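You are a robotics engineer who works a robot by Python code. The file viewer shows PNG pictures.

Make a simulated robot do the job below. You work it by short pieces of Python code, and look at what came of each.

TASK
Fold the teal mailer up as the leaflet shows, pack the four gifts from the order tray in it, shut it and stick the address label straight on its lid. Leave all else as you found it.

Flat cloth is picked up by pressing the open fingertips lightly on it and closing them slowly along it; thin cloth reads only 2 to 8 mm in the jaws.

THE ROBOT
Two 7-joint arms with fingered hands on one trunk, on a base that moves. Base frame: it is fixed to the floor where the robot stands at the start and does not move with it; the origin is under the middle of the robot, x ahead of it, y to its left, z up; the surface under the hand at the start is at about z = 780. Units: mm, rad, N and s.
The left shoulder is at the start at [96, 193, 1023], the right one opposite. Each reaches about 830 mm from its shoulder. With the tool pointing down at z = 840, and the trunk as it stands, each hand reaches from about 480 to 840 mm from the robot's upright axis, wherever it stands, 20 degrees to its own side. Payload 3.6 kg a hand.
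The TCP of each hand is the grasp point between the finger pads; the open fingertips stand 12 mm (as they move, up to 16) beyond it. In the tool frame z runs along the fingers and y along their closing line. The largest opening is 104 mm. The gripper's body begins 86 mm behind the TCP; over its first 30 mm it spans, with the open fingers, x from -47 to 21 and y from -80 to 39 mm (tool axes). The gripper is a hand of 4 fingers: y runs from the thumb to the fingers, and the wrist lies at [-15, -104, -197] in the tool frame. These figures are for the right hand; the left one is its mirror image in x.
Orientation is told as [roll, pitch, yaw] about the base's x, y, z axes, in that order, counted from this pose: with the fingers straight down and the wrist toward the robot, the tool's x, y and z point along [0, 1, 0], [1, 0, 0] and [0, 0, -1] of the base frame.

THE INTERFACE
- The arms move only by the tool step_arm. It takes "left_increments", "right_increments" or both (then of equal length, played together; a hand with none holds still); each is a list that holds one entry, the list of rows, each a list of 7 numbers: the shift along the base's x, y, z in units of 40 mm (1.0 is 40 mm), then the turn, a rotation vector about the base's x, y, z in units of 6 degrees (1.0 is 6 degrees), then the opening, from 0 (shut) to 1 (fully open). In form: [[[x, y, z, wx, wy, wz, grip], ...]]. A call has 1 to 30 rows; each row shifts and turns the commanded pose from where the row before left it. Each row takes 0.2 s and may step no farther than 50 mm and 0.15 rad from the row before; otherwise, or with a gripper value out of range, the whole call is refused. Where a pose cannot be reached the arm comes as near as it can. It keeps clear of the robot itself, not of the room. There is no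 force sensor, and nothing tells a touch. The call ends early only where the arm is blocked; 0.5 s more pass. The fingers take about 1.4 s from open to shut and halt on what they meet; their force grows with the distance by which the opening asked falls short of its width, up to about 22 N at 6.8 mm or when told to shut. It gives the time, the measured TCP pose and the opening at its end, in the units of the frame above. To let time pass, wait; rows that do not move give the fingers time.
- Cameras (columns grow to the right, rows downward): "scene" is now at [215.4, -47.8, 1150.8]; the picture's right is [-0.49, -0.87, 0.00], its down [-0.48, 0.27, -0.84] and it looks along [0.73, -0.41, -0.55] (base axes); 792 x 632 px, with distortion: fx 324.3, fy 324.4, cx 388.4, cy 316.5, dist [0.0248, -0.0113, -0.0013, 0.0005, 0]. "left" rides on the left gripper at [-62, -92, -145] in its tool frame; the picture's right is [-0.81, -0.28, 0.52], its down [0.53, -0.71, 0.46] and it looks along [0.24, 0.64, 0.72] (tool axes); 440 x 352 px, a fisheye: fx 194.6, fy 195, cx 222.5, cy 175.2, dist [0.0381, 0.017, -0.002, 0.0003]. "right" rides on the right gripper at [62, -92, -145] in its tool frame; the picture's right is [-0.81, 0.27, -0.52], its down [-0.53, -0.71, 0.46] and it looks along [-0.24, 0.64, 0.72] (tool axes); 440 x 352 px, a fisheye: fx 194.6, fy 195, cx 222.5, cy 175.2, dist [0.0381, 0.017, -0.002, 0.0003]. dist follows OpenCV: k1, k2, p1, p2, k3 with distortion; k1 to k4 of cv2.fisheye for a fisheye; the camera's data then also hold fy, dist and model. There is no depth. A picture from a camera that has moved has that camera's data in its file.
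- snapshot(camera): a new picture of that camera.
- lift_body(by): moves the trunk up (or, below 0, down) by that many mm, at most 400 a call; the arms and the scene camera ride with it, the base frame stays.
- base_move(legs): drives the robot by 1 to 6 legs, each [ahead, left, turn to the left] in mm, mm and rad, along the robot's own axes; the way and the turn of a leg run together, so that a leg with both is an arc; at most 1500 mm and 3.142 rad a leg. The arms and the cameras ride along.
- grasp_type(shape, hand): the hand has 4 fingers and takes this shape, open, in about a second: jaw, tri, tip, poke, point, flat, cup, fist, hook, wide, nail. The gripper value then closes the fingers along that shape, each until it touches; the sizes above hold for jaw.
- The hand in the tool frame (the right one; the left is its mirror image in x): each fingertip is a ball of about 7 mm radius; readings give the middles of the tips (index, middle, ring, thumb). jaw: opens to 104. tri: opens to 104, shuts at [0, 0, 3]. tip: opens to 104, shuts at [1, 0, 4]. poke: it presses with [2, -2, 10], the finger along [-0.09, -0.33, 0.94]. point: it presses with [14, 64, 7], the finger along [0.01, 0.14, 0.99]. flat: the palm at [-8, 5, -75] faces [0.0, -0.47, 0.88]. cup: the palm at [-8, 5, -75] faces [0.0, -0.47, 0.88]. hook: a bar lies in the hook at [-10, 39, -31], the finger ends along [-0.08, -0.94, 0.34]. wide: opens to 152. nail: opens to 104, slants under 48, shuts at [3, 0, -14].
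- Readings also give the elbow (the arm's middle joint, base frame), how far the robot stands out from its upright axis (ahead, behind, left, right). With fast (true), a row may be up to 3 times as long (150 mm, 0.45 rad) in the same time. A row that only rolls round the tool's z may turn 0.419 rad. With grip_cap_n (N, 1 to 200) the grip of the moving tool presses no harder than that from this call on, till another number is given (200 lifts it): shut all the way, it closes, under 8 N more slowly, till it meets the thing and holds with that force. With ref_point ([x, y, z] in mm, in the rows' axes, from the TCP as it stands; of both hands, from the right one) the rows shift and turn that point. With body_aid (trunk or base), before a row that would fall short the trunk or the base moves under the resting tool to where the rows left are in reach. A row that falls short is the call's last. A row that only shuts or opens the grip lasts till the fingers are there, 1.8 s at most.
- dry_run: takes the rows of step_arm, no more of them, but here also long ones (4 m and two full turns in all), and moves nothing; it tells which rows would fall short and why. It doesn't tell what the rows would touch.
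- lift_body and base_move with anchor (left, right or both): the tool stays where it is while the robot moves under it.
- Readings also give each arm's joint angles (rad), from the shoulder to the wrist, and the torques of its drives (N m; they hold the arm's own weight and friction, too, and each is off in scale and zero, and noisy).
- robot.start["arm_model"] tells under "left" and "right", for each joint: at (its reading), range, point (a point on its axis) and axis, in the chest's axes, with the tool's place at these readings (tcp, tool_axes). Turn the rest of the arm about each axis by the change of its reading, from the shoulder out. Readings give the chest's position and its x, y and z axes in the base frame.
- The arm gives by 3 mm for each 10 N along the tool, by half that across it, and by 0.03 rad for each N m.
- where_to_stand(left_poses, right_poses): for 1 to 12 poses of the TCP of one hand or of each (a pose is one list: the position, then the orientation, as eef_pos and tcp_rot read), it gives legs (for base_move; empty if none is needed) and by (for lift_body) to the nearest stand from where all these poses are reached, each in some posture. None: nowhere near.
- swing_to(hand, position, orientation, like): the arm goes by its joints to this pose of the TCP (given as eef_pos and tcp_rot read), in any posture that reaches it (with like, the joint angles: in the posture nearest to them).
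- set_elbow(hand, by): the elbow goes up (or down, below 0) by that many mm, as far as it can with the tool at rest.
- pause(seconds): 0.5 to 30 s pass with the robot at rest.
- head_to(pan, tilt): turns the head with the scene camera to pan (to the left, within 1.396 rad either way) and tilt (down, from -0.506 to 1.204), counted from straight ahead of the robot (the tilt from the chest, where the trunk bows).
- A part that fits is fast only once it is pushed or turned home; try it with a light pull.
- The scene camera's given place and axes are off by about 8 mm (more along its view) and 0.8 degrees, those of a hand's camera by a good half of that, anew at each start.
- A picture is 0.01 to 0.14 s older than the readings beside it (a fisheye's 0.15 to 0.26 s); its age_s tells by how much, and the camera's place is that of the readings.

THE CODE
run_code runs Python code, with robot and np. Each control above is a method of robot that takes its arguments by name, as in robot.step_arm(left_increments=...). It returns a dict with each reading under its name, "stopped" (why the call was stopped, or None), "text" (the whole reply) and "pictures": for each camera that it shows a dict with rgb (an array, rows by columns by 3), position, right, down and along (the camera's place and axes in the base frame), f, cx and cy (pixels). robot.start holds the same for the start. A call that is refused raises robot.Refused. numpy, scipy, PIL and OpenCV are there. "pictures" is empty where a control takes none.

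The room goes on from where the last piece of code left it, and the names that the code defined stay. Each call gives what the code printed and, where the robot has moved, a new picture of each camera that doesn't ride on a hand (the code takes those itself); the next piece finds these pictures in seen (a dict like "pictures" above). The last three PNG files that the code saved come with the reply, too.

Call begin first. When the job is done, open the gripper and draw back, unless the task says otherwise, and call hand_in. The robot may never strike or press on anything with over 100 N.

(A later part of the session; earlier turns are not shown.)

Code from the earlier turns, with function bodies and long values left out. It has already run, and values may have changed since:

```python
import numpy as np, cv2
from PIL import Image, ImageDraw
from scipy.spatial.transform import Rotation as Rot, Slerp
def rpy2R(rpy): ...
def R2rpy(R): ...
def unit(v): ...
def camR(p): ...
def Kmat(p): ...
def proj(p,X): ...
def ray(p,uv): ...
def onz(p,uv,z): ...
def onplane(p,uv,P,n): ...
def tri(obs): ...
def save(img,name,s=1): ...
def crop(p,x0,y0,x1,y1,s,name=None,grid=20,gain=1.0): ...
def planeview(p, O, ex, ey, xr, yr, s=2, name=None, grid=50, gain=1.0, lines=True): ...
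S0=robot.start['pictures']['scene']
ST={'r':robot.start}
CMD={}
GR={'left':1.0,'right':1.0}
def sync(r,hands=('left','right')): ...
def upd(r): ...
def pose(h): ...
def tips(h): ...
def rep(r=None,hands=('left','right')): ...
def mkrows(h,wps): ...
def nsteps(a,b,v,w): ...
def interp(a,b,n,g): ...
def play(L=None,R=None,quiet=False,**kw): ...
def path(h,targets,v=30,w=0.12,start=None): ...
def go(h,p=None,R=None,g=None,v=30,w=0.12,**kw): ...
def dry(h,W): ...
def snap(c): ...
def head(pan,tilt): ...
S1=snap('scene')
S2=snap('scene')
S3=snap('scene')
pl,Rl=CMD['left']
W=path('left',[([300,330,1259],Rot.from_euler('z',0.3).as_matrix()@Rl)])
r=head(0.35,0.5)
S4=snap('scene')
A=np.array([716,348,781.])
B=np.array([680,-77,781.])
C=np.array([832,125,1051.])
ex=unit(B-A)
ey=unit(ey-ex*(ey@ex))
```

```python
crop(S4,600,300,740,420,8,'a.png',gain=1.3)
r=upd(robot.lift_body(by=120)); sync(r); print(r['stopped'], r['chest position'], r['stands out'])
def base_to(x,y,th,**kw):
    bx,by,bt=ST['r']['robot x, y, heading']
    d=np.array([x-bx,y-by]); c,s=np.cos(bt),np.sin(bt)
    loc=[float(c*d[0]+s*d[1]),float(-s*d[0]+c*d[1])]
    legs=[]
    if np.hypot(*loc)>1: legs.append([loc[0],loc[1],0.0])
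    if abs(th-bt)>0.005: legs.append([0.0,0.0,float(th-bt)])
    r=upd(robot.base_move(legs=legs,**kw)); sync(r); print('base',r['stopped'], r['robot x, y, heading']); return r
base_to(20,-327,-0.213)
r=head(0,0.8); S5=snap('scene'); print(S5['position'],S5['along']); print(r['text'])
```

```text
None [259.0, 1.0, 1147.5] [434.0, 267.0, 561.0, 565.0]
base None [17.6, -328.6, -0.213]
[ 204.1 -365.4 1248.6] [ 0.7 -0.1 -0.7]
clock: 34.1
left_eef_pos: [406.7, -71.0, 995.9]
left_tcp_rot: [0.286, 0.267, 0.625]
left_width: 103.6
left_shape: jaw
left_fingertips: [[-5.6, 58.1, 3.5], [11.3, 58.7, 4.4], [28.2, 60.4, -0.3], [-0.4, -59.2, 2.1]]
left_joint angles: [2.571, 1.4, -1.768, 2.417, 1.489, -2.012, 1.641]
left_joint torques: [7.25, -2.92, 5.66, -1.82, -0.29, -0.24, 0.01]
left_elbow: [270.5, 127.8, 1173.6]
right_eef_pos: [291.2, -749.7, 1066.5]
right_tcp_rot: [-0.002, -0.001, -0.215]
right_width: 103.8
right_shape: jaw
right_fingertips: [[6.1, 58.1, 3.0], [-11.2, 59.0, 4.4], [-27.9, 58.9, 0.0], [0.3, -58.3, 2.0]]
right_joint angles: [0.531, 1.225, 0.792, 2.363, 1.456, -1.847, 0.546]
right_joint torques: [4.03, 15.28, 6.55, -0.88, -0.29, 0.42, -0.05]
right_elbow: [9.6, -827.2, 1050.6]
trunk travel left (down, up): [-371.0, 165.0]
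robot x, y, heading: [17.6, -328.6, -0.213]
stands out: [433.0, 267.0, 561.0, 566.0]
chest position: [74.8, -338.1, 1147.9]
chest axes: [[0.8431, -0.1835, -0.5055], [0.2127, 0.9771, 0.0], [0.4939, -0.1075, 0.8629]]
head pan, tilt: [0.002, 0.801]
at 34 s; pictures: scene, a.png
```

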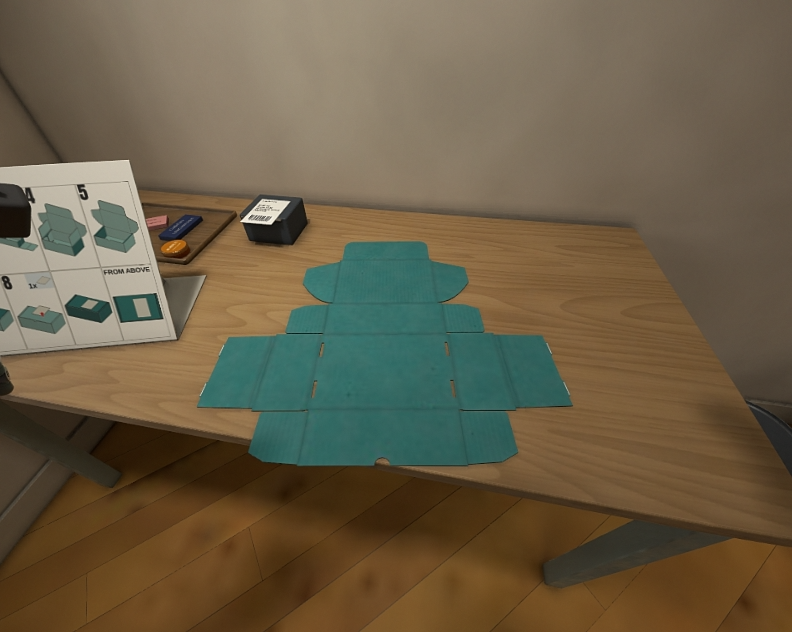

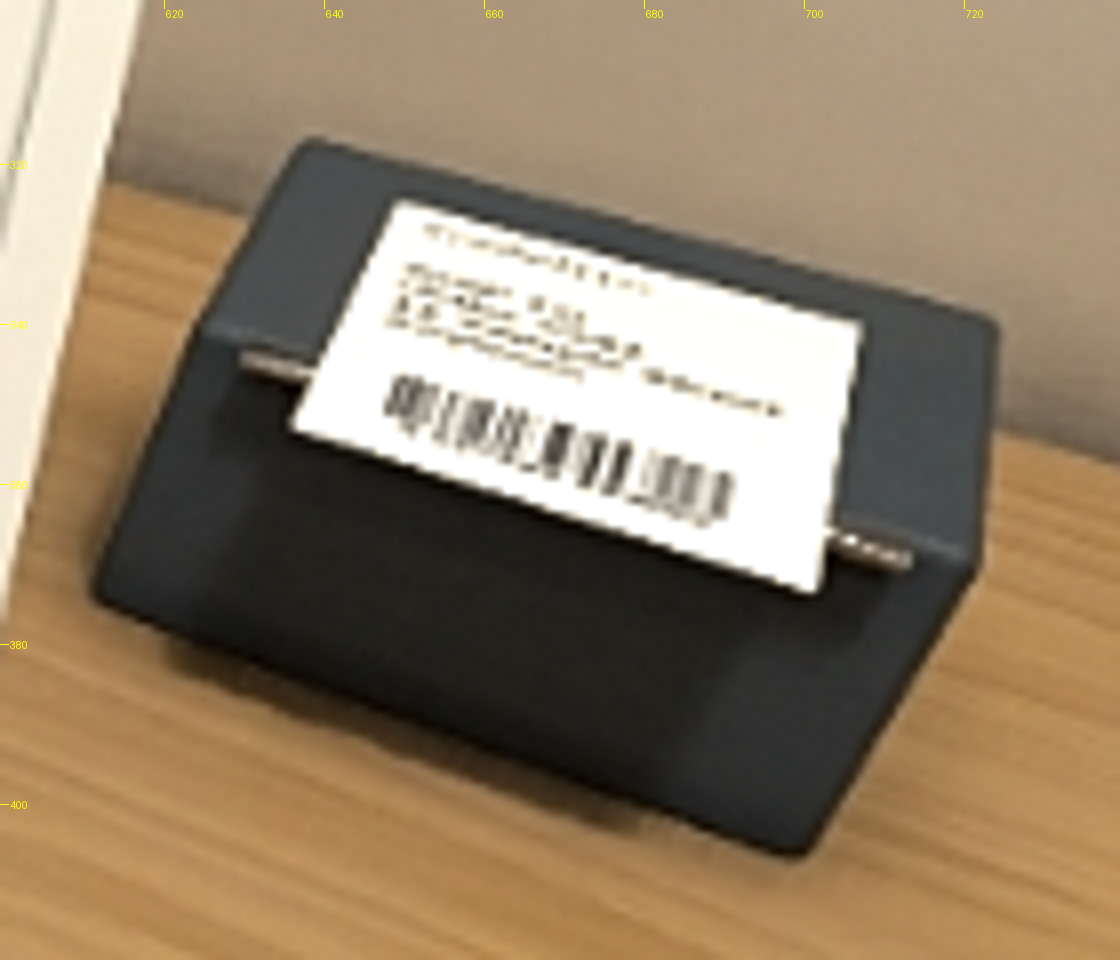

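```python
th=-0.213
EV=np.array([np.cos(th),np.sin(th),0]); EU=np.array([np.sin(th),-np.cos(th),0]); EZ=np.array([0,0,1.])
OW=np.array([17.6,-328.6,780])
planeview(S5,OW+[0,0,2],EU,EV,(-340,340),(320,970),s=2,name='a.png',grid=50,gain=1.5,lines=False)
crop(S5,100,180,320,280,6,'b.png',gain=1.4)
```

```text
at 34 s; pictures: a.png, b.png
```

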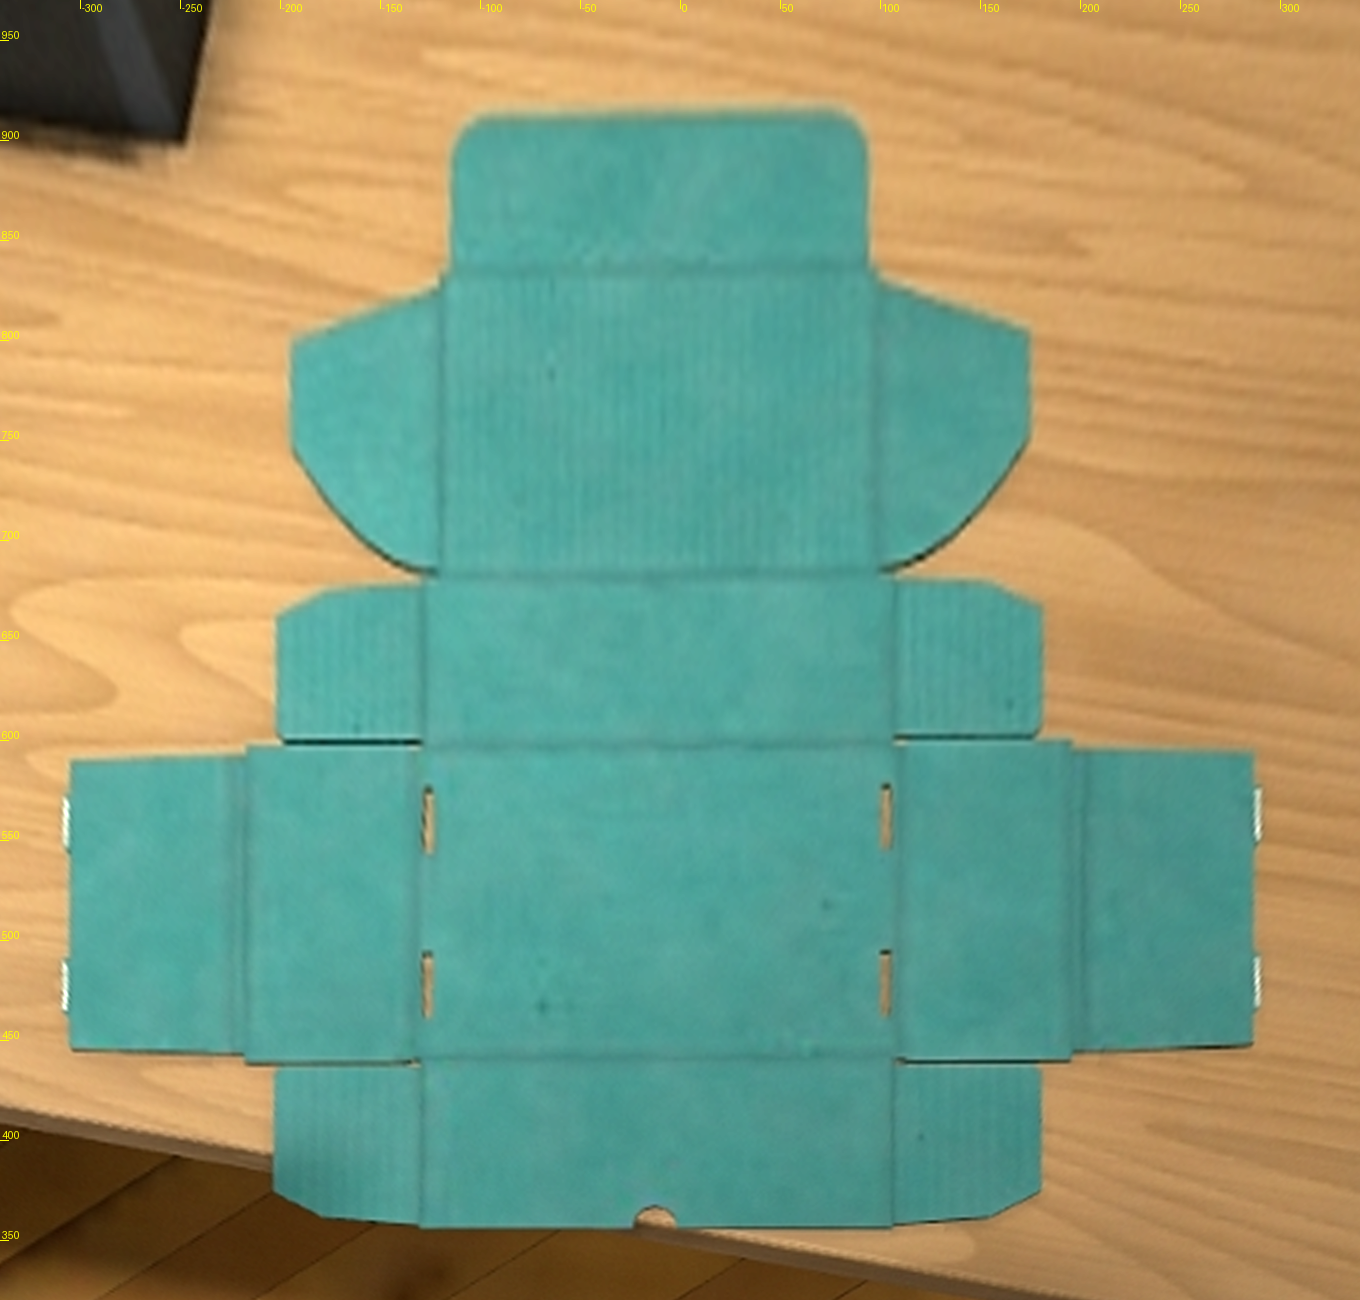

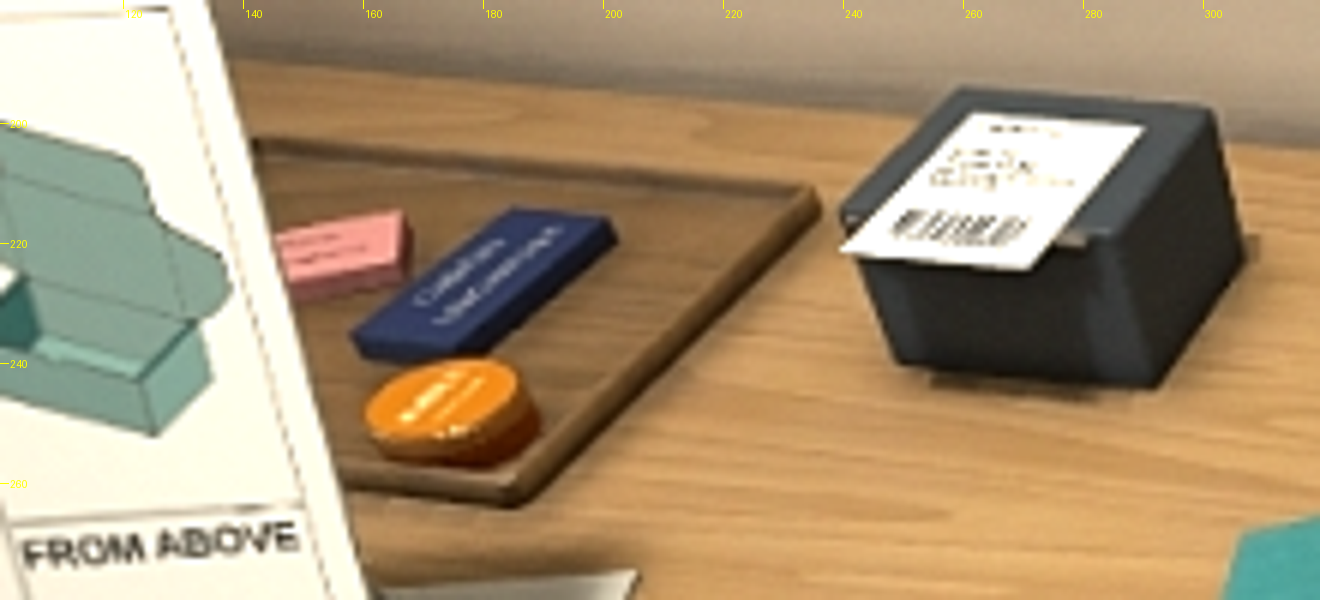

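```python
import time
lib3 = r'''
AM=robot.start['arm_model']
def _rod(a,t):
    K=np.array([[0,-a[2],a[1]],[a[2],0,-a[0]],[-a[1],a[0],0]]); return np.eye(3)+np.sin(t)*K+(1-np.cos(t))*K@K
_A={h:dict(at=np.array(AM[h]['at']),ax=np.array([unit(a) for a in AM[h]['axis']]),pt=np.array(AM[h]['point']),rg=np.array(AM[h]['range']),tcp=np.array(AM[h]['tcp']),R=Rot.from_matrix(np.array(AM[h]['tool_axes']).T).as_matrix()) for h in ('left','right')}
def chest(r=None):
    r=r or ST['r']; return np.array(r['chest position']),np.array(r['chest axes']).T
def fk(h,q,ch=None):
    m=_A[h]; cp,cR=ch or chest(); R=cR.copy(); t=cp.copy(); P=[];A=[]
    for i in range(7):
        P.append(R@m['pt'][i]+t); A.append(R@m['ax'][i])
        Ri=_rod(m['ax'][i],q[i]-m['at'][i]); t=t+R@(m['pt'][i]-Ri@m['pt'][i]); R=R@Ri
    return R@m['tcp']+t,R@m['R'],np.array(P),np.array(A)
def ik(h,p,R,q0,ch=None,it=80,center=0.0):
    m=_A[h]; q=np.array(q0,float); lo,hi=m['rg'][:,0]+0.02,m['rg'][:,1]-0.02; mid=(lo+hi)/2
    for k in range(it):
        x,Rx,P,A=fk(h,q,ch)
        e=np.concatenate([(p-x)/200,Rot.from_matrix(R@Rx.T).as_rotvec()])
        if np.linalg.norm(e)<1e-3 and (center==0 or k>25): break
        J=np.concatenate([np.cross(A,x-P).T/200,A.T])
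        free=np.ones(7,bool)
        for _ in range(3):
            Jf=J*free; Ji=Jf.T@np.linalg.inv(Jf@Jf.T+1e-3*np.eye(6)); dq=Ji@e
            if center and k<25:
                z=-center*((q-mid)/((hi-lo)/2))**5*free; dq=dq+z-Ji@(Jf@z)
            bad=((q>=hi)&(dq>0))|((q<=lo)&(dq<0))
            if not (bad&free).any(): break
            free&=~bad
        s=np.abs(dq).max()
        if s>0.3: dq*=0.3/s
        q=np.clip(q+dq,lo,hi)
    x,Rx,P,A=fk(h,q,ch)
    return q,np.linalg.norm(p-x),np.degrees(np.linalg.norm(Rot.from_matrix(R@Rx.T).as_rotvec())),P
def qnow(h): return np.array(ST['r'][h+'_joint angles'])
def margin(h,q):
    rg=_A[h]['rg']; return float(np.minimum(q-rg[:,0],rg[:,1]-q).min())
MW=np.array([EU,EV,EZ]).T
def Wp(u,v=None,z=None):
    a=np.array(u if v is None else [u,v,z],float); return OW+a@MW.T
def toW(p): return (np.array(p)-OW)@MW
def Rw(zdir,ydir):
    z=unit(zdir); y=np.array(ydir,float); y=unit(y-z*(y@z)); x=np.cross(y,z)
    return MW@np.array([x,y,z]).T
def rotW(axis,deg): return Rot.from_rotvec(MW@unit(axis)*np.radians(deg)).as_matrix()
'''
open('lib3.py','w').write(lib3); exec(lib3)
for h in ('left','right'):
    x,Rx,P,A=fk(h,qnow(h)); p,R=pose(h)
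    print(h,x-p,np.degrees(Rot.from_matrix(Rx@R.T).as_rotvec())); print(toW(P)); print(toW(p)); print((P-p)@R)
```

```text
left [-0.6 -0.9  0.3] [-0.1  0.   0. ]
[[-127.4   75.3  357.8]
 [-195.4   75.4  357.8]
 [-287.6   89.8  365. ]
 [-497.9  150.8  389.5]
 [-435.1  222.   407.6]
 [-268.7  322.8  430.4]
 [-292.4  327.6  381. ]]
[-334.   325.9  215.9]
[[  60.7 -347.2  -36.5]
 [ 108.1 -298.4  -36.5]
 [ 164.8 -225.   -48.5]
 [ 277.6  -41.3  -94.2]
 [ 191.5  -45.2 -137.9]
 [  14.8 -105.4 -197.4]
 [  14.8  -72.2 -153.5]]
right [-0.8 -2.2 -0.1] [0.1 0.  0. ]
[[121.8  75.  357.8]
 [189.8  74.9 357.8]
 [277.9  74.8 326.1]
 [490.4  95.1 271.6]
 [468.7 155.  344.2]
 [370.8 251.6 483.7]
 [370.9 284.8 439.7]]
[353.7 356.4 286.5]
[[ 231.2 -281.8  -72. ]
 [ 163.2 -281.8  -71.9]
 [  75.2 -281.7  -40. ]
 [-137.1 -261.1   15. ]
 [-115.4 -201.1  -57.7]
 [ -17.7 -104.6 -197.2]
 [ -17.6  -71.5 -153.2]]
at 34 s; pictures: none, as the robot has not moved
```

```python
RR=Rw((0,0,-1),(-1,0.3,0)); RL=Rw((0,0,-1),(1,0.3,0))
WR=path('right',[(Wp(110,470,230),RR)]); WL=path('left',[(Wp(-150,450,230),RL)])
print(dry('right',WR)); print(dry('left',WL))
```

```text
every row is in reach
right fingertips at the last pose, as now bent (base frame): [[475.0, -483.0, 1007.0], [491.0, -490.0, 1006.0], [506.0, -498.0, 1010.0], [424.0, -588.0, 1008.0]]
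every row is in reach
left fingertips at the last pose, as now bent (base frame): [[488.0, -336.0, 1007.0], [505.0, -336.0, 1006.0], [522.0, -336.0, 1010.0], [484.0, -219.0, 1008.0]]
at 34 s; pictures: scene
```

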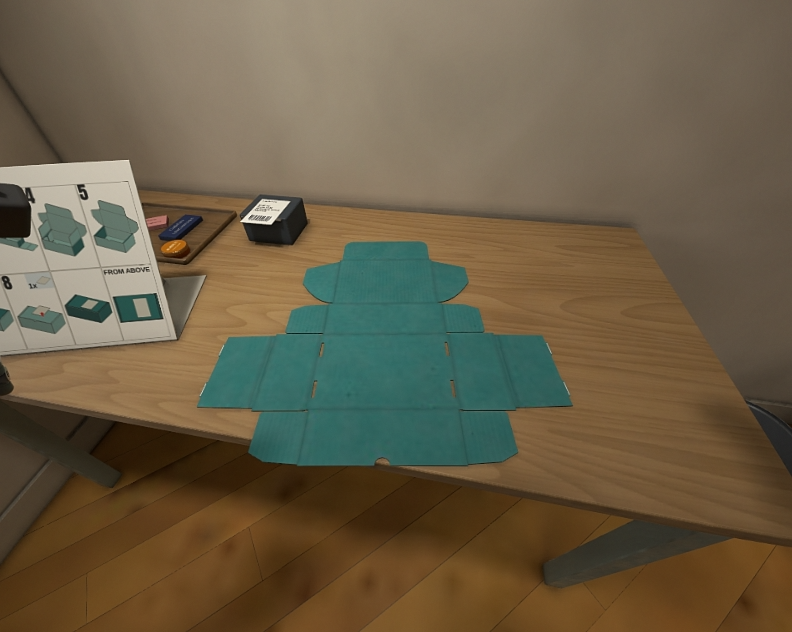

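```python
play(L=WL,R=WR)
r=head(0,0.65)
def shape(h,s):
    r=upd(robot.grasp_type(shape=s,hand=h)); GR[h]=1.0; return r
def grip(L=None,R=None,**kw):
    return play(L=None if L is None else [(*CMD['left'],L)],R=None if R is None else [(*CMD['right'],R)],**kw)
ims=[]
for sl,sr in [('jaw','poke'),('point','nail'),('flat','tip'),('hook','wide')]:
    shape('left',sl); r=shape('right',sr)
    print(sl,r['left_fingertips'],r['left_width']); print(sr,r['right_fingertips'],r['right_width'])
    p=snap('scene'); ims.append(crop(p,100,100,700,420,1,grid=0,gain=1.5))
o=Image.new('RGB',(1200,640))
for i,im in enumerate(ims): o.paste(im,((i%2)*600,(i//2)*320))
o.save('a.png')
```

```text
left p [ 489.7 -279.  1009.7] err [ 0.6 -1.9 -0.3] rerr [ 0.1  0.1 -0.3] w 103.6
right p [ 453.  -536.1 1009.7] err [-0.7 -0.6 -0.3] rerr [ 0.1  0.1 -0.2] w 103.9
jaw [[-5.6, 58.1, 3.5], [11.3, 58.7, 4.4], [28.2, 60.4, -0.3], [-0.4, -59.2, 2.1]] 103.6
poke [[2.2, 3.7, 3.9], [-8.8, -2.8, -41.5], [-25.0, -7.2, -50.3], [11.7, 1.3, -38.1]] 0.0
point [[-12.9, 59.0, 2.8], [10.0, -7.0, -57.0], [25.6, -8.6, -63.0], [-18.2, 31.3, -27.1]] 0.0
nail [[0.3, 55.8, 2.6], [-9.6, -4.1, -47.0], [-25.1, -7.1, -54.9], [0.1, -56.5, 2.6]] 94.0
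flat [[-10.6, 93.2, -20.4], [10.5, 106.3, -18.9], [31.8, 98.0, -24.3], [-40.7, 55.9, -46.8]] 0.0
tip [[0.0, 57.0, 1.7], [-9.6, -4.1, -47.0], [-25.1, -7.1, -54.9], [0.2, -59.9, 1.2]] 97.8
hook [[-8.3, 34.1, -15.7], [10.9, 36.3, -10.3], [27.8, 31.0, -15.4], [-48.7, 48.8, -41.0]] 40.3
wide [[5.3, 81.8, -12.4], [-10.8, 76.9, -9.4], [-28.1, 74.7, -12.3], [1.7, -83.1, -13.9]] 149.7
at 48 s; pictures: scene, a.png
```

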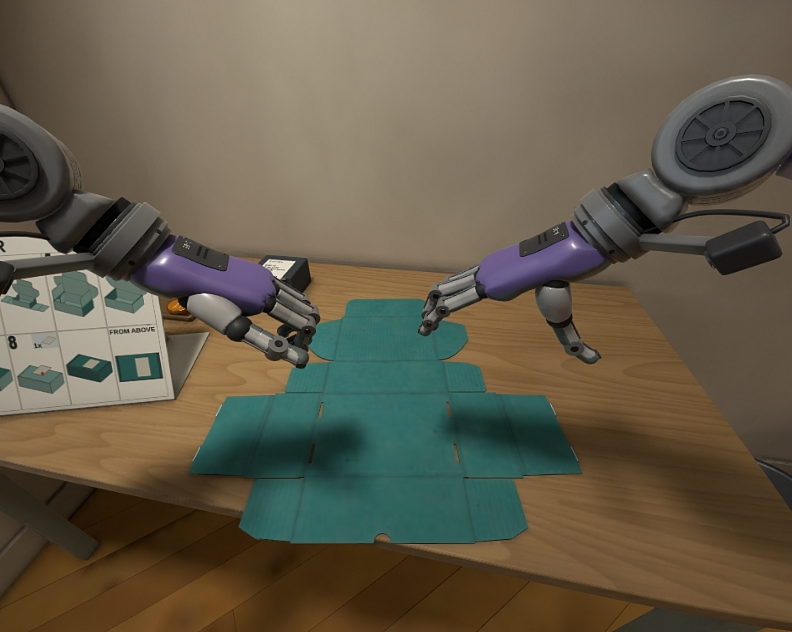

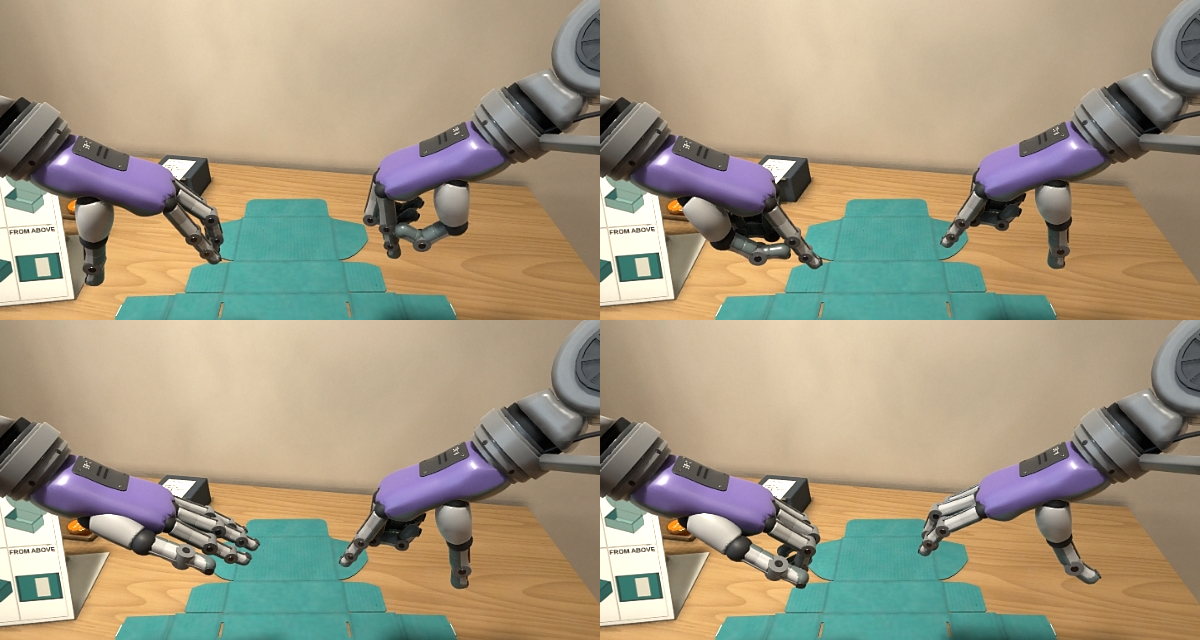

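```python
shape('left','jaw'); shape('right','jaw')
p=snap('scene'); C=toW(p['position']); print(C)
T=np.array([40,440,260.]); d=unit(C-T)  # tool x toward camera
y=unit(np.cross(np.cross(d,[-1,0,0]),d)); z=np.cross(d,y)
Rv=MW@np.array([d,y,z]).T
WR=path('right',[(Wp(T),Rv)]); WL=path('left',[(Wp(-260,430,260),RL)])
print(dry('right',WR))
play(L=WL,R=WR)
ims=[];CAL=[]
for s,g in [('jaw',1),('jaw',0.4),('jaw',0),('nail',0.3),('nail',0),('poke',1),('point',1),('flat',1),('tip',0)]:
    if ST['r']['right_shape']!=s: shape('right',s)
    if g!=1: grip(R=g,quiet=True)
    p=snap('scene'); P,R=pose('right'); print(s,g,ST['r']['right_fingertips'],ST['r']['right_width'])
    im=planeview(p,P,-R[:,1],-R[:,2],(-125,115),(-30,170),s=2,grid=20,gain=1.6,lines=False)
    d_=ImageDraw.Draw(im)
    for t in ST['r']['right_fingertips']:
        X=(-t[1]+125)*2; Y=(170+t[2])*2; d_.ellipse([X-3,Y-3,X+3,Y+3],outline=(255,0,0))
    d_.text((200,20),f'{s} {g}',fill=(255,0,0)); ims.append(im); CAL.append((p,tips('right')))
o=Image.new('RGB',(1440,1200))
for i,im in enumerate(ims): o.paste(im,((i%3)*480,(i//3)*400))
o.save('a.png')
```

```text
[ -3.5 196.7 484.8]
every row is in reach
right fingertips at the last pose, as now bent (base frame): [[450.0, -403.0, 1037.0], [461.0, -408.0, 1025.0], [476.0, -411.0, 1018.0], [418.0, -517.0, 1045.0]]
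left p [ 490.9 -165.8 1038.6] err [-1.9 -0.4 -1.4] rerr [-0.1 -0.1 -0. ] w 94.8
right p [ 435.7 -463.2 1039.5] err [-3.5 -2.5 -0.5] rerr [ 0.1 -0.1 -0.4] w 103.7
jaw 1 [[5.3, 58.4, 2.3], [-11.7, 59.5, 4.1], [-26.9, 59.4, 0.1], [-0.3, -60.1, 2.6]] 103.7
jaw 0.4 [[5.7, 27.6, 4.0], [-11.8, 28.2, 3.6], [-26.7, 28.3, 1.0], [0.0, -28.8, 3.2]] 41.8
jaw 0 [[5.5, 2.4, 4.4], [-11.7, 1.8, 4.1], [-26.5, 2.5, 0.5], [-0.1, -6.1, 2.8]] 0.0
nail 0.3 [[2.2, 22.3, -13.8], [-8.5, -4.1, -46.9], [-25.5, -6.8, -54.6], [1.1, -22.4, -15.7]] 31.3
nail 0 [[3.9, 4.5, -13.5], [-8.9, -4.0, -47.6], [-24.9, -6.6, -55.9], [2.1, -6.0, -15.8]] 0.0
poke 1 [[2.4, 3.1, 3.9], [-8.7, -3.3, -45.0], [-25.7, -7.3, -49.2], [11.8, -0.5, -39.7]] 0.0
point 1 [[14.5, 65.6, -2.0], [-9.6, -8.6, -51.8], [-24.7, -9.6, -55.9], [18.3, 32.7, -27.3]] 0.0
flat 1 [[11.7, 94.9, -23.1], [-10.3, 98.6, -12.5], [-31.5, 87.3, -13.9], [41.4, 56.3, -46.9]] 96.2
tip 0 [[2.1, 2.4, 3.9], [-8.5, -4.2, -49.0], [-24.7, -6.7, -57.5], [-0.3, -7.3, 3.0]] 0.0
at 73 s; pictures: scene, a.png
```

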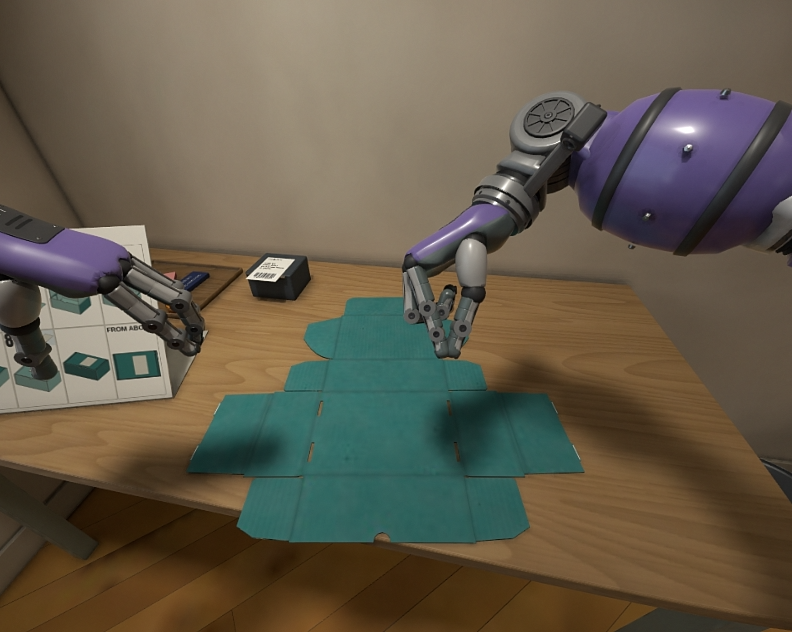

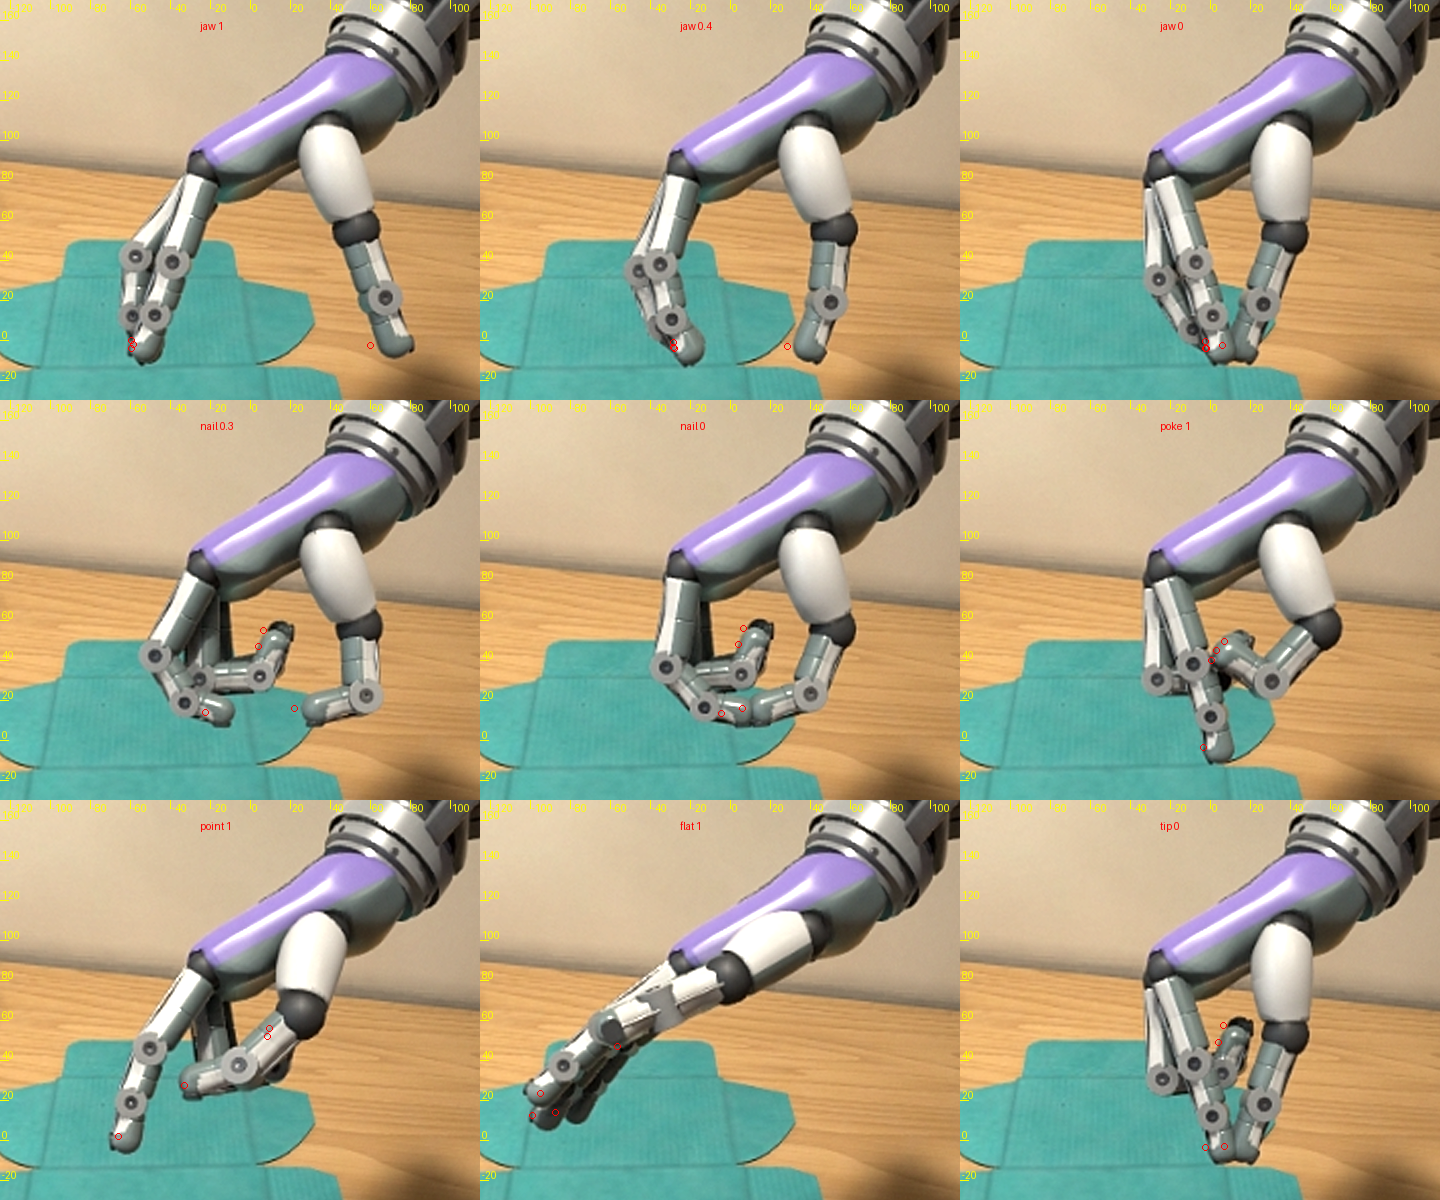

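```python
shape('right','jaw')
DS=[('scene',S0),('scene',S1),('scene',S2),('scene',S3),('scene',S5),('left',robot.start['pictures'].get('left')) ]
DS=[d for d in DS if d[1] is not None]
def yawR(h,deg,tilt=0,roll=0):
    # tool down, y turned toward the middle by deg; tilt>0 leans the fingers forward
    s=1 if h=='right' else -1
    R=Rw((0,0,-1),(0,1,0)); R=rotW((1,0,0),tilt)@R; R=rotW((0,1,0),s*roll)@R
    return rotW((0,0,1),s*deg)@R
seq=[((-250,430,250,60,0),(250,430,250,60,0)),((-200,520,170,30,-10),(200,520,170,30,-10)),((-220,560,200,90,0),(220,560,200,90,0)),((-130,430,150,45,15),(130,430,150,45,15)),((-180,480,230,0,10),(180,480,230,0,10)),((-330,430,260,50,0),(330,430,260,50,0))]
for a,b in seq:
    WL=path('left',[(Wp(a[:3]),yawR('left',a[3],a[4]))]); WR=path('right',[(Wp(b[:3]),yawR('right',b[3],b[4]))])
    t1=dry('left',WL).split('\n')[0]; t2=dry('right',WR).split('\n')[0]
    if 'every row' not in t1 or 'every row' not in t2: print('skip',a,t1,t2); continue
    play(L=WL,R=WR); robot.pause(seconds=0.5)
    DS.append(('left',snap('left'))); DS.append(('right',snap('right')))
for pan,tilt in [(-0.6,0.7),(-0.5,1.15),(0,1.2),(0.5,1.15),(0.6,0.7),(0,0.5),(0,0.9)]:
    head(pan,tilt); robot.pause(seconds=0.5); DS.append(('scene',snap('scene')))
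o=Image.new('RGB',(440*4,352*3))
for i,(c,p) in enumerate([d for d in DS if d[0]!='scene'][:12]): o.paste(Image.fromarray(p['rgb']),((i%4)*440,(i//4)*352))
o.save('a.png')
```

```text
left p [ 491.5 -176.9 1029.6] err [ 0.8 -1.8 -0.4] rerr [-0.1  0.1 -0.3] w 94.8
right p [ 383.5 -664.7 1031.3] err [-1.5 -0.9  1.3] rerr [-0.  -0.2 -0.1] w 103.7
left p [ 567.6 -243.9  951.2] err [-0.5 -0.9  1.2] rerr [-0.1  0.2  0.1] w 94.8
right p [ 481.6 -634.5  951.3] err [-2.  -0.5  1.3] rerr [-0.2  0.1 -0.3] w 103.7
left p [ 611.1 -233.4  979.5] err [-0.4 -1.4 -0.5] rerr [ 0.   0.2 -0.1] w 94.8
right p [ 517.  -663.2  979.9] err [-1.4 -1.2 -0.1] rerr [ 0.1  0.1 -0.1] w 103.7
left p [ 464.2 -292.5  930.4] err [-1.2 -0.1  0.4] rerr [ 0.4 -0.1  0.3] w 94.8
right p [ 406.1 -548.4  931.6] err [-4.3 -1.8  1.6] rerr [-0.3 -0.1 -0.4] w 103.7
left p [ 524.2 -255.3 1010.1] err [-0.6 -1.2  0.1] rerr [-0.1  0.3 -0.1] w 94.8
right p [ 447.3 -607.4 1011.6] err [-1.4 -1.4  1.6] rerr [ 0.2  0.2 -0.1] w 103.7
left p [ 507.1  -98.4 1041.7] err [-0.5 -1.4  1.7] rerr [-0.2  0.  -0.4] w 94.8
right p [ 367.  -742.5 1041.7] err [-1.1 -0.5  1.7] rerr [ 0.2 -0.1  0.1] w 103.7
at 106 s; pictures: scene, a.png
```

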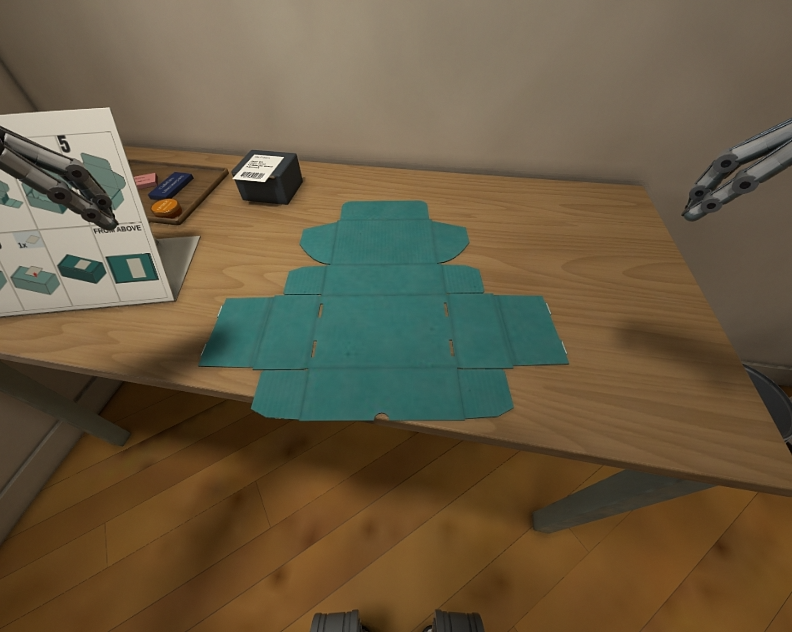

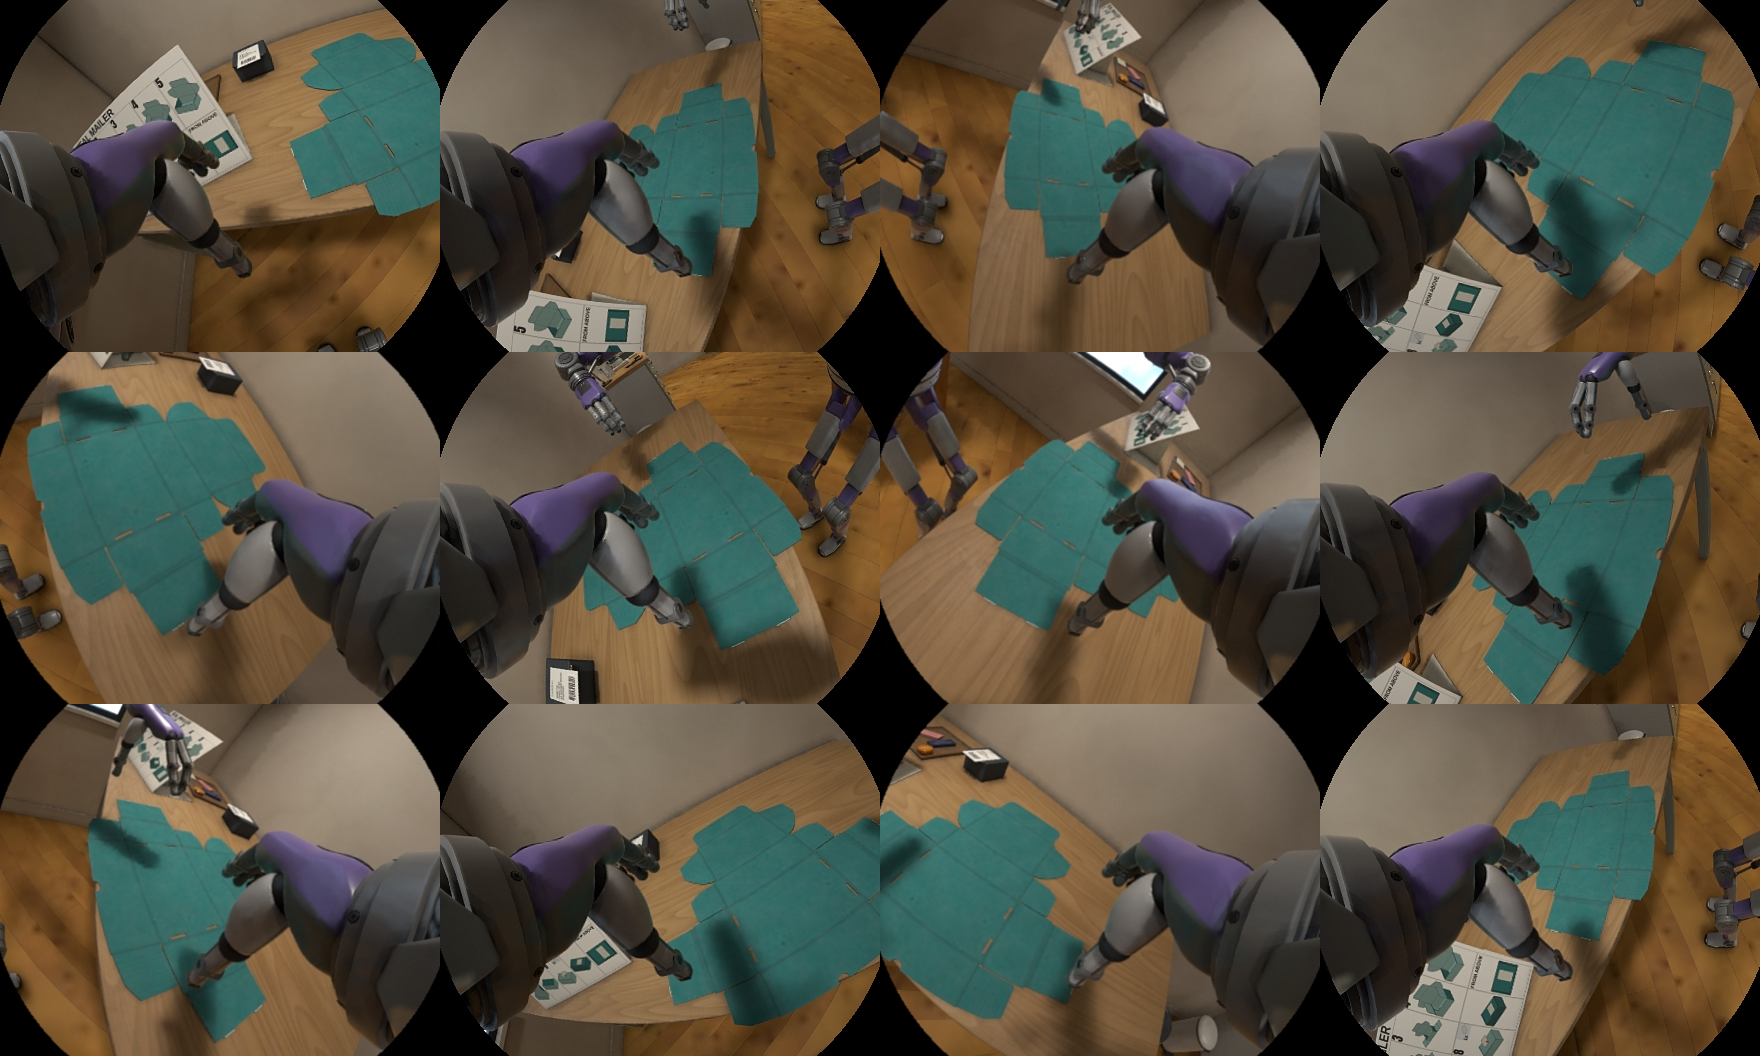

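```python
from scipy.optimize import least_squares
print(ST['r']['left_fingertips'])
def rect(p,c,half,z=2,s=2):
    xs=np.arange(-half*s,half*s+1)/s
    XX,YY=np.meshgrid(xs,xs); P=Wp(np.stack([c[0]+XX.ravel(),c[1]+YY.ravel(),np.full(XX.size,z)],1))
    uv=proj(p,P).astype(np.float32).reshape(len(xs),len(xs),2)
    im=cv2.remap(p['rgb'],uv[...,0],uv[...,1],cv2.INTER_CUBIC).astype(np.float32)
    t=(im[...,1]-im[...,0])/(im[...,1]+im[...,0]+8)
    return t,uv
pts=[(-126,560),(-126,477),(103,562),(103,478),(-305,590),(-305,446),(286,594),(286,448),(-13,362),(-120,830),(98,832),(-194,798),(175,805),(-125,682),(103,683),(-203,600),(181,601),(-205,438),(182,439),(-108,908),(88,910),(181,374),(-203,374)]
def corr(p,x):
    q=dict(p); R=camR(p); q['position']=p['position']+R@x[3:6]; R2=R@Rot.from_rotvec(x[:3]).as_matrix()
    q['right'],q['down'],q['along']=R2.T; return q
CX={c:np.zeros(6) for c in ('scene','left','right')}
PX=np.array([[a,b,2.] for a,b in pts])
for itr,(srch,thr) in enumerate([(16,0.85),(6,0.85),(4,0.88)]):
    obs=[]; ref=corr(S5,CX['scene'])
    for j in range(len(pts)):
        # keep the point on the ray of the reference picture
        uv0=proj(S5,Wp(pts[j][0],pts[j][1],2))
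        c=toW(onz(ref,uv0,780+PX[j,2]))[0]
        t0,_=rect(ref,c,18,c[2])
        for i,(cam,p) in enumerate(DS):
            q=corr(p,CX[cam]); t,uv=rect(q,c,18+srch,c[2])
            H,Wd=p['rgb'].shape[:2]; m=uv[uv.shape[0]//2,uv.shape[1]//2]
            if not(12<m[0]<Wd-12 and 12<m[1]<H-12): continue
            res=cv2.matchTemplate(t,t0,cv2.TM_CCOEFF_NORMED); _,mx,_,loc=cv2.minMaxLoc(res)
            if mx<thr or min(loc)==0 or max(loc)==res.shape[0]-1: continue
            dx=(loc[0]/2-srch); dy=(loc[1]/2-srch)
            obs.append((i,j,proj(q,Wp(c[0]+dx,c[1]+dy,c[2]))[0]))
    cams=['scene','left','right']
    byi={}
    for i,j,uv in obs: byi.setdefault(i,[]).append((j,uv))
    def resid(x):
        P=Wp(x[18:].reshape(-1,3)); out=[]
        for i,l in byi.items():
            cam,p=DS[i]; k=cams.index(cam); xx=x[6*k:6*k+6]*[1e-3,1e-3,1e-3,1,1,1]
            out.append((proj(corr(p,xx),P[[j for j,_ in l]])-np.array([u for _,u in l])).ravel())
        out.append(x[:18]/np.array([14,14,14,8,8,8]+[8,8,8,5,5,5]*2)*0.5); out.append((x[18:].reshape(-1,3)[:,2]-3)/10)
        return np.concatenate(out)
    x0=np.concatenate([np.concatenate([CX[c]*[1e3,1e3,1e3,1,1,1] for c in cams]),PX.ravel()])
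    sol=least_squares(resid,x0,loss='soft_l1',f_scale=0.7,max_nfev=30)
    for k,c in enumerate(cams): CX[c]=sol.x[6*k:6*k+6]*[1e-3,1e-3,1e-3,1,1,1]
    PX=sol.x[18:].reshape(-1,3)
    print(len(obs),'med',np.median(np.abs(sol.fun)),sol.x[:18].reshape(3,6))
for a,b in zip(pts,PX): print(a,b)
print([(DS[i][0],len(l)) for i,l in sorted(byi.items())])
```

```text
[[-6.0, 58.8, 2.6], [10.6, 59.0, 4.0], [27.8, 59.6, -0.3], [0.3, -59.7, 1.6]]
438 med 0.15179861570882736 [[ 2.9 -9.2 11.8 -2.2  2.8 12.4]
 [-5.9  1.1 -6.1  1.3  3.6 -4.7]
 [ 4.1  9.   1.   2.8  0.3 -3.8]]
476 med 0.15688847230356373 [[ 2.8 -9.2 11.7 -2.3  2.7 12.4]
 [-6.3  0.6 -6.3  1.5  3.3 -4.8]
 [ 5.1  9.1  0.9  3.1  0.7 -3.7]]
465 med 0.15066156490740923 [[ 2.9 -9.2 11.7 -2.3  2.7 12.4]
 [-5.9  0.7 -6.6  1.4  3.5 -4.7]
 [ 4.7  8.8  0.8  3.2  0.4 -3.6]]
(-126, 560) [-131.9  562.6    2. ]
(-126, 477) [-132.   480.2    2. ]
(103, 562) [ 92.4 561.4   1.4]
(103, 478) [ 92.1 479.    1.5]
(-305, 590) [-309.3  593.5    2.6]
(-305, 446) [-309.5  451.7    2.3]
(286, 594) [269.5 589.9   1.7]
(286, 448) [269.3 448.3   1. ]
(-13, 362) [-21.5 366.7   1.6]
(-120, 830) [-125.7  828.5    1.9]
(98, 832) [ 88.2 825.5   1.8]
(-194, 798) [-198.9  797.5    2.7]
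(175, 805) [162.9 796.5   2.6]
(-125, 682) [-131.1  683.3    1. ]
(103, 683) [ 92.7 679.6   1.8]
(-203, 600) [-208.1  602.7    1.9]
(181, 601) [168.3 598.2   1.6]
(-205, 438) [-210.2  443.     1.7]
(182, 439) [168.6 440.3   1.4]
(-108, 908) [-113.8  902.7    3.3]
(88, 910) [ 78.5 900.1   3.1]
(181, 374) [167.5 377.1   1.4]
(-203, 374) [-208.3  379.7    1.8]
[('scene', 20), ('scene', 11), ('scene', 23), ('scene', 23), ('scene', 23), ('left', 15), ('left', 14), ('right', 13), ('left', 18), ('right', 21), ('left', 16), ('right', 15), ('left', 15), ('right', 14), ('left', 19), ('right', 19), ('left', 17), ('right', 15), ('scene', 20), ('scene', 23), ('scene', 23), ('scene', 23), ('scene', 20), ('scene', 22), ('scene', 23)]
at 106 s; pictures: none, as the robot has not moved
```

```python
def snap(c):
    r=robot.snapshot(camera=c); return corr(r['pictures'][c],CX[c])
print({c:list(np.round(CX[c],5)) for c in CX})
# blank frame from the slots and symmetric points
L=PX[[0,1,4,5,9,11,13,15,17,19,22]]; Rr=PX[[2,3,6,7,10,12,14,16,18,20,21]]
d=(Rr-L)[:,:2].sum(0); ang=np.arctan2(d[1],d[0]); print(np.degrees(ang), ((L+Rr)/2)[:,:2])
c0=PX[:4].mean(0); print(c0)
bu=MW@np.array([np.cos(ang),np.sin(ang),0]); bv=MW@np.array([-np.sin(ang),np.cos(ang),0])
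acc=[]
for cam,p in DS:
    if cam=='scene' and abs(p['position'][1]+365)<80:
        acc.append(np.array(planeview(corr(p,CX[cam]),Wp(c0),bu,bv,(-20,310),(-180,400),s=3,grid=0)).astype(float))
A=np.median(acc,0); im=Image.fromarray(np.clip(A*1.7,0,255).astype(np.uint8)); d_=ImageDraw.Draw(im)
for x in range(0,310,20): d_.line([((x+20)*3,0),((x+20)*3,10)],fill=(255,0,0)); d_.text(((x+20)*3+2,10),str(x),fill=(255,0,0))
for y in range(-160,400,20): d_.line([(0,(400-y)*3),(10,(400-y)*3)],fill=(255,0,0)); d_.text((12,(400-y)*3-5),str(y),fill=(255,0,0))
im.save('a.png')
G=A[...,1]
from scipy.signal import find_peaks
def prof(v,off,sgn):
    pk,_=find_peaks(-v,prominence=1.5); return np.round(off+sgn*pk/3,1)
print('v creases',prof(G[:,150:300].mean(1),400,-1))
print('u at base',prof(G[1150:1250].mean(0),-20,1))
print('u at front',prof(G[1480:1600].mean(0),-20,1))
print('u at back',prof(G[780:920].mean(0),-20,1))
print('u at lid',prof(G[400:560].mean(0),-20,1))
```

```text
{'scene': [np.float64(0.00292), np.float64(-0.00921), np.float64(0.01169), np.float64(-2.28469), np.float64(2.70629), np.float64(12.39604)], 'left': [np.float64(-0.00594), np.float64(0.00073), np.float64(-0.00661), np.float64(1.3638), np.float64(3.52664), np.float64(-4.70691)], 'right': [np.float64(0.0047), np.float64(0.0088), np.float64(0.00081), np.float64(3.20064), np.float64(0.38256), np.float64(-3.64829)]}
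-0.45408099132790913 [[-19.8 562. ]
 [-20.  479.6]
 [-19.9 591.7]
 [-20.1 450. ]
 [-18.8 827. ]
 [-18.  797. ]
 [-19.2 681.4]
 [-19.9 600.5]
 [-20.8 441.7]
 [-17.7 901.4]
 [-20.4 378.4]]
[-19.9 520.8   1.7]
v creases [ 383.3  310.3  209.7  161.   108.    76.7   55.7  -60.   -76.7 -160.3]
u at base [ 82.3 118.3 201.7 207.7 262.7 288.3]
u at front [ 93.3 115.7 129.7 137.3 146.3 153.  161.  176.7 186.7 191. ]
u at back [-12.3  38.7 115.  125.  132.3 141.  148.3 155.7 163.7 171.3 179.  186.7 282. ]
u at lid [-14.7  -6.7   1.7   9.7  17.3  24.   32.3  40.   78.3  86.7  94.  106.  179. ]
at 106 s; pictures: a.png
```

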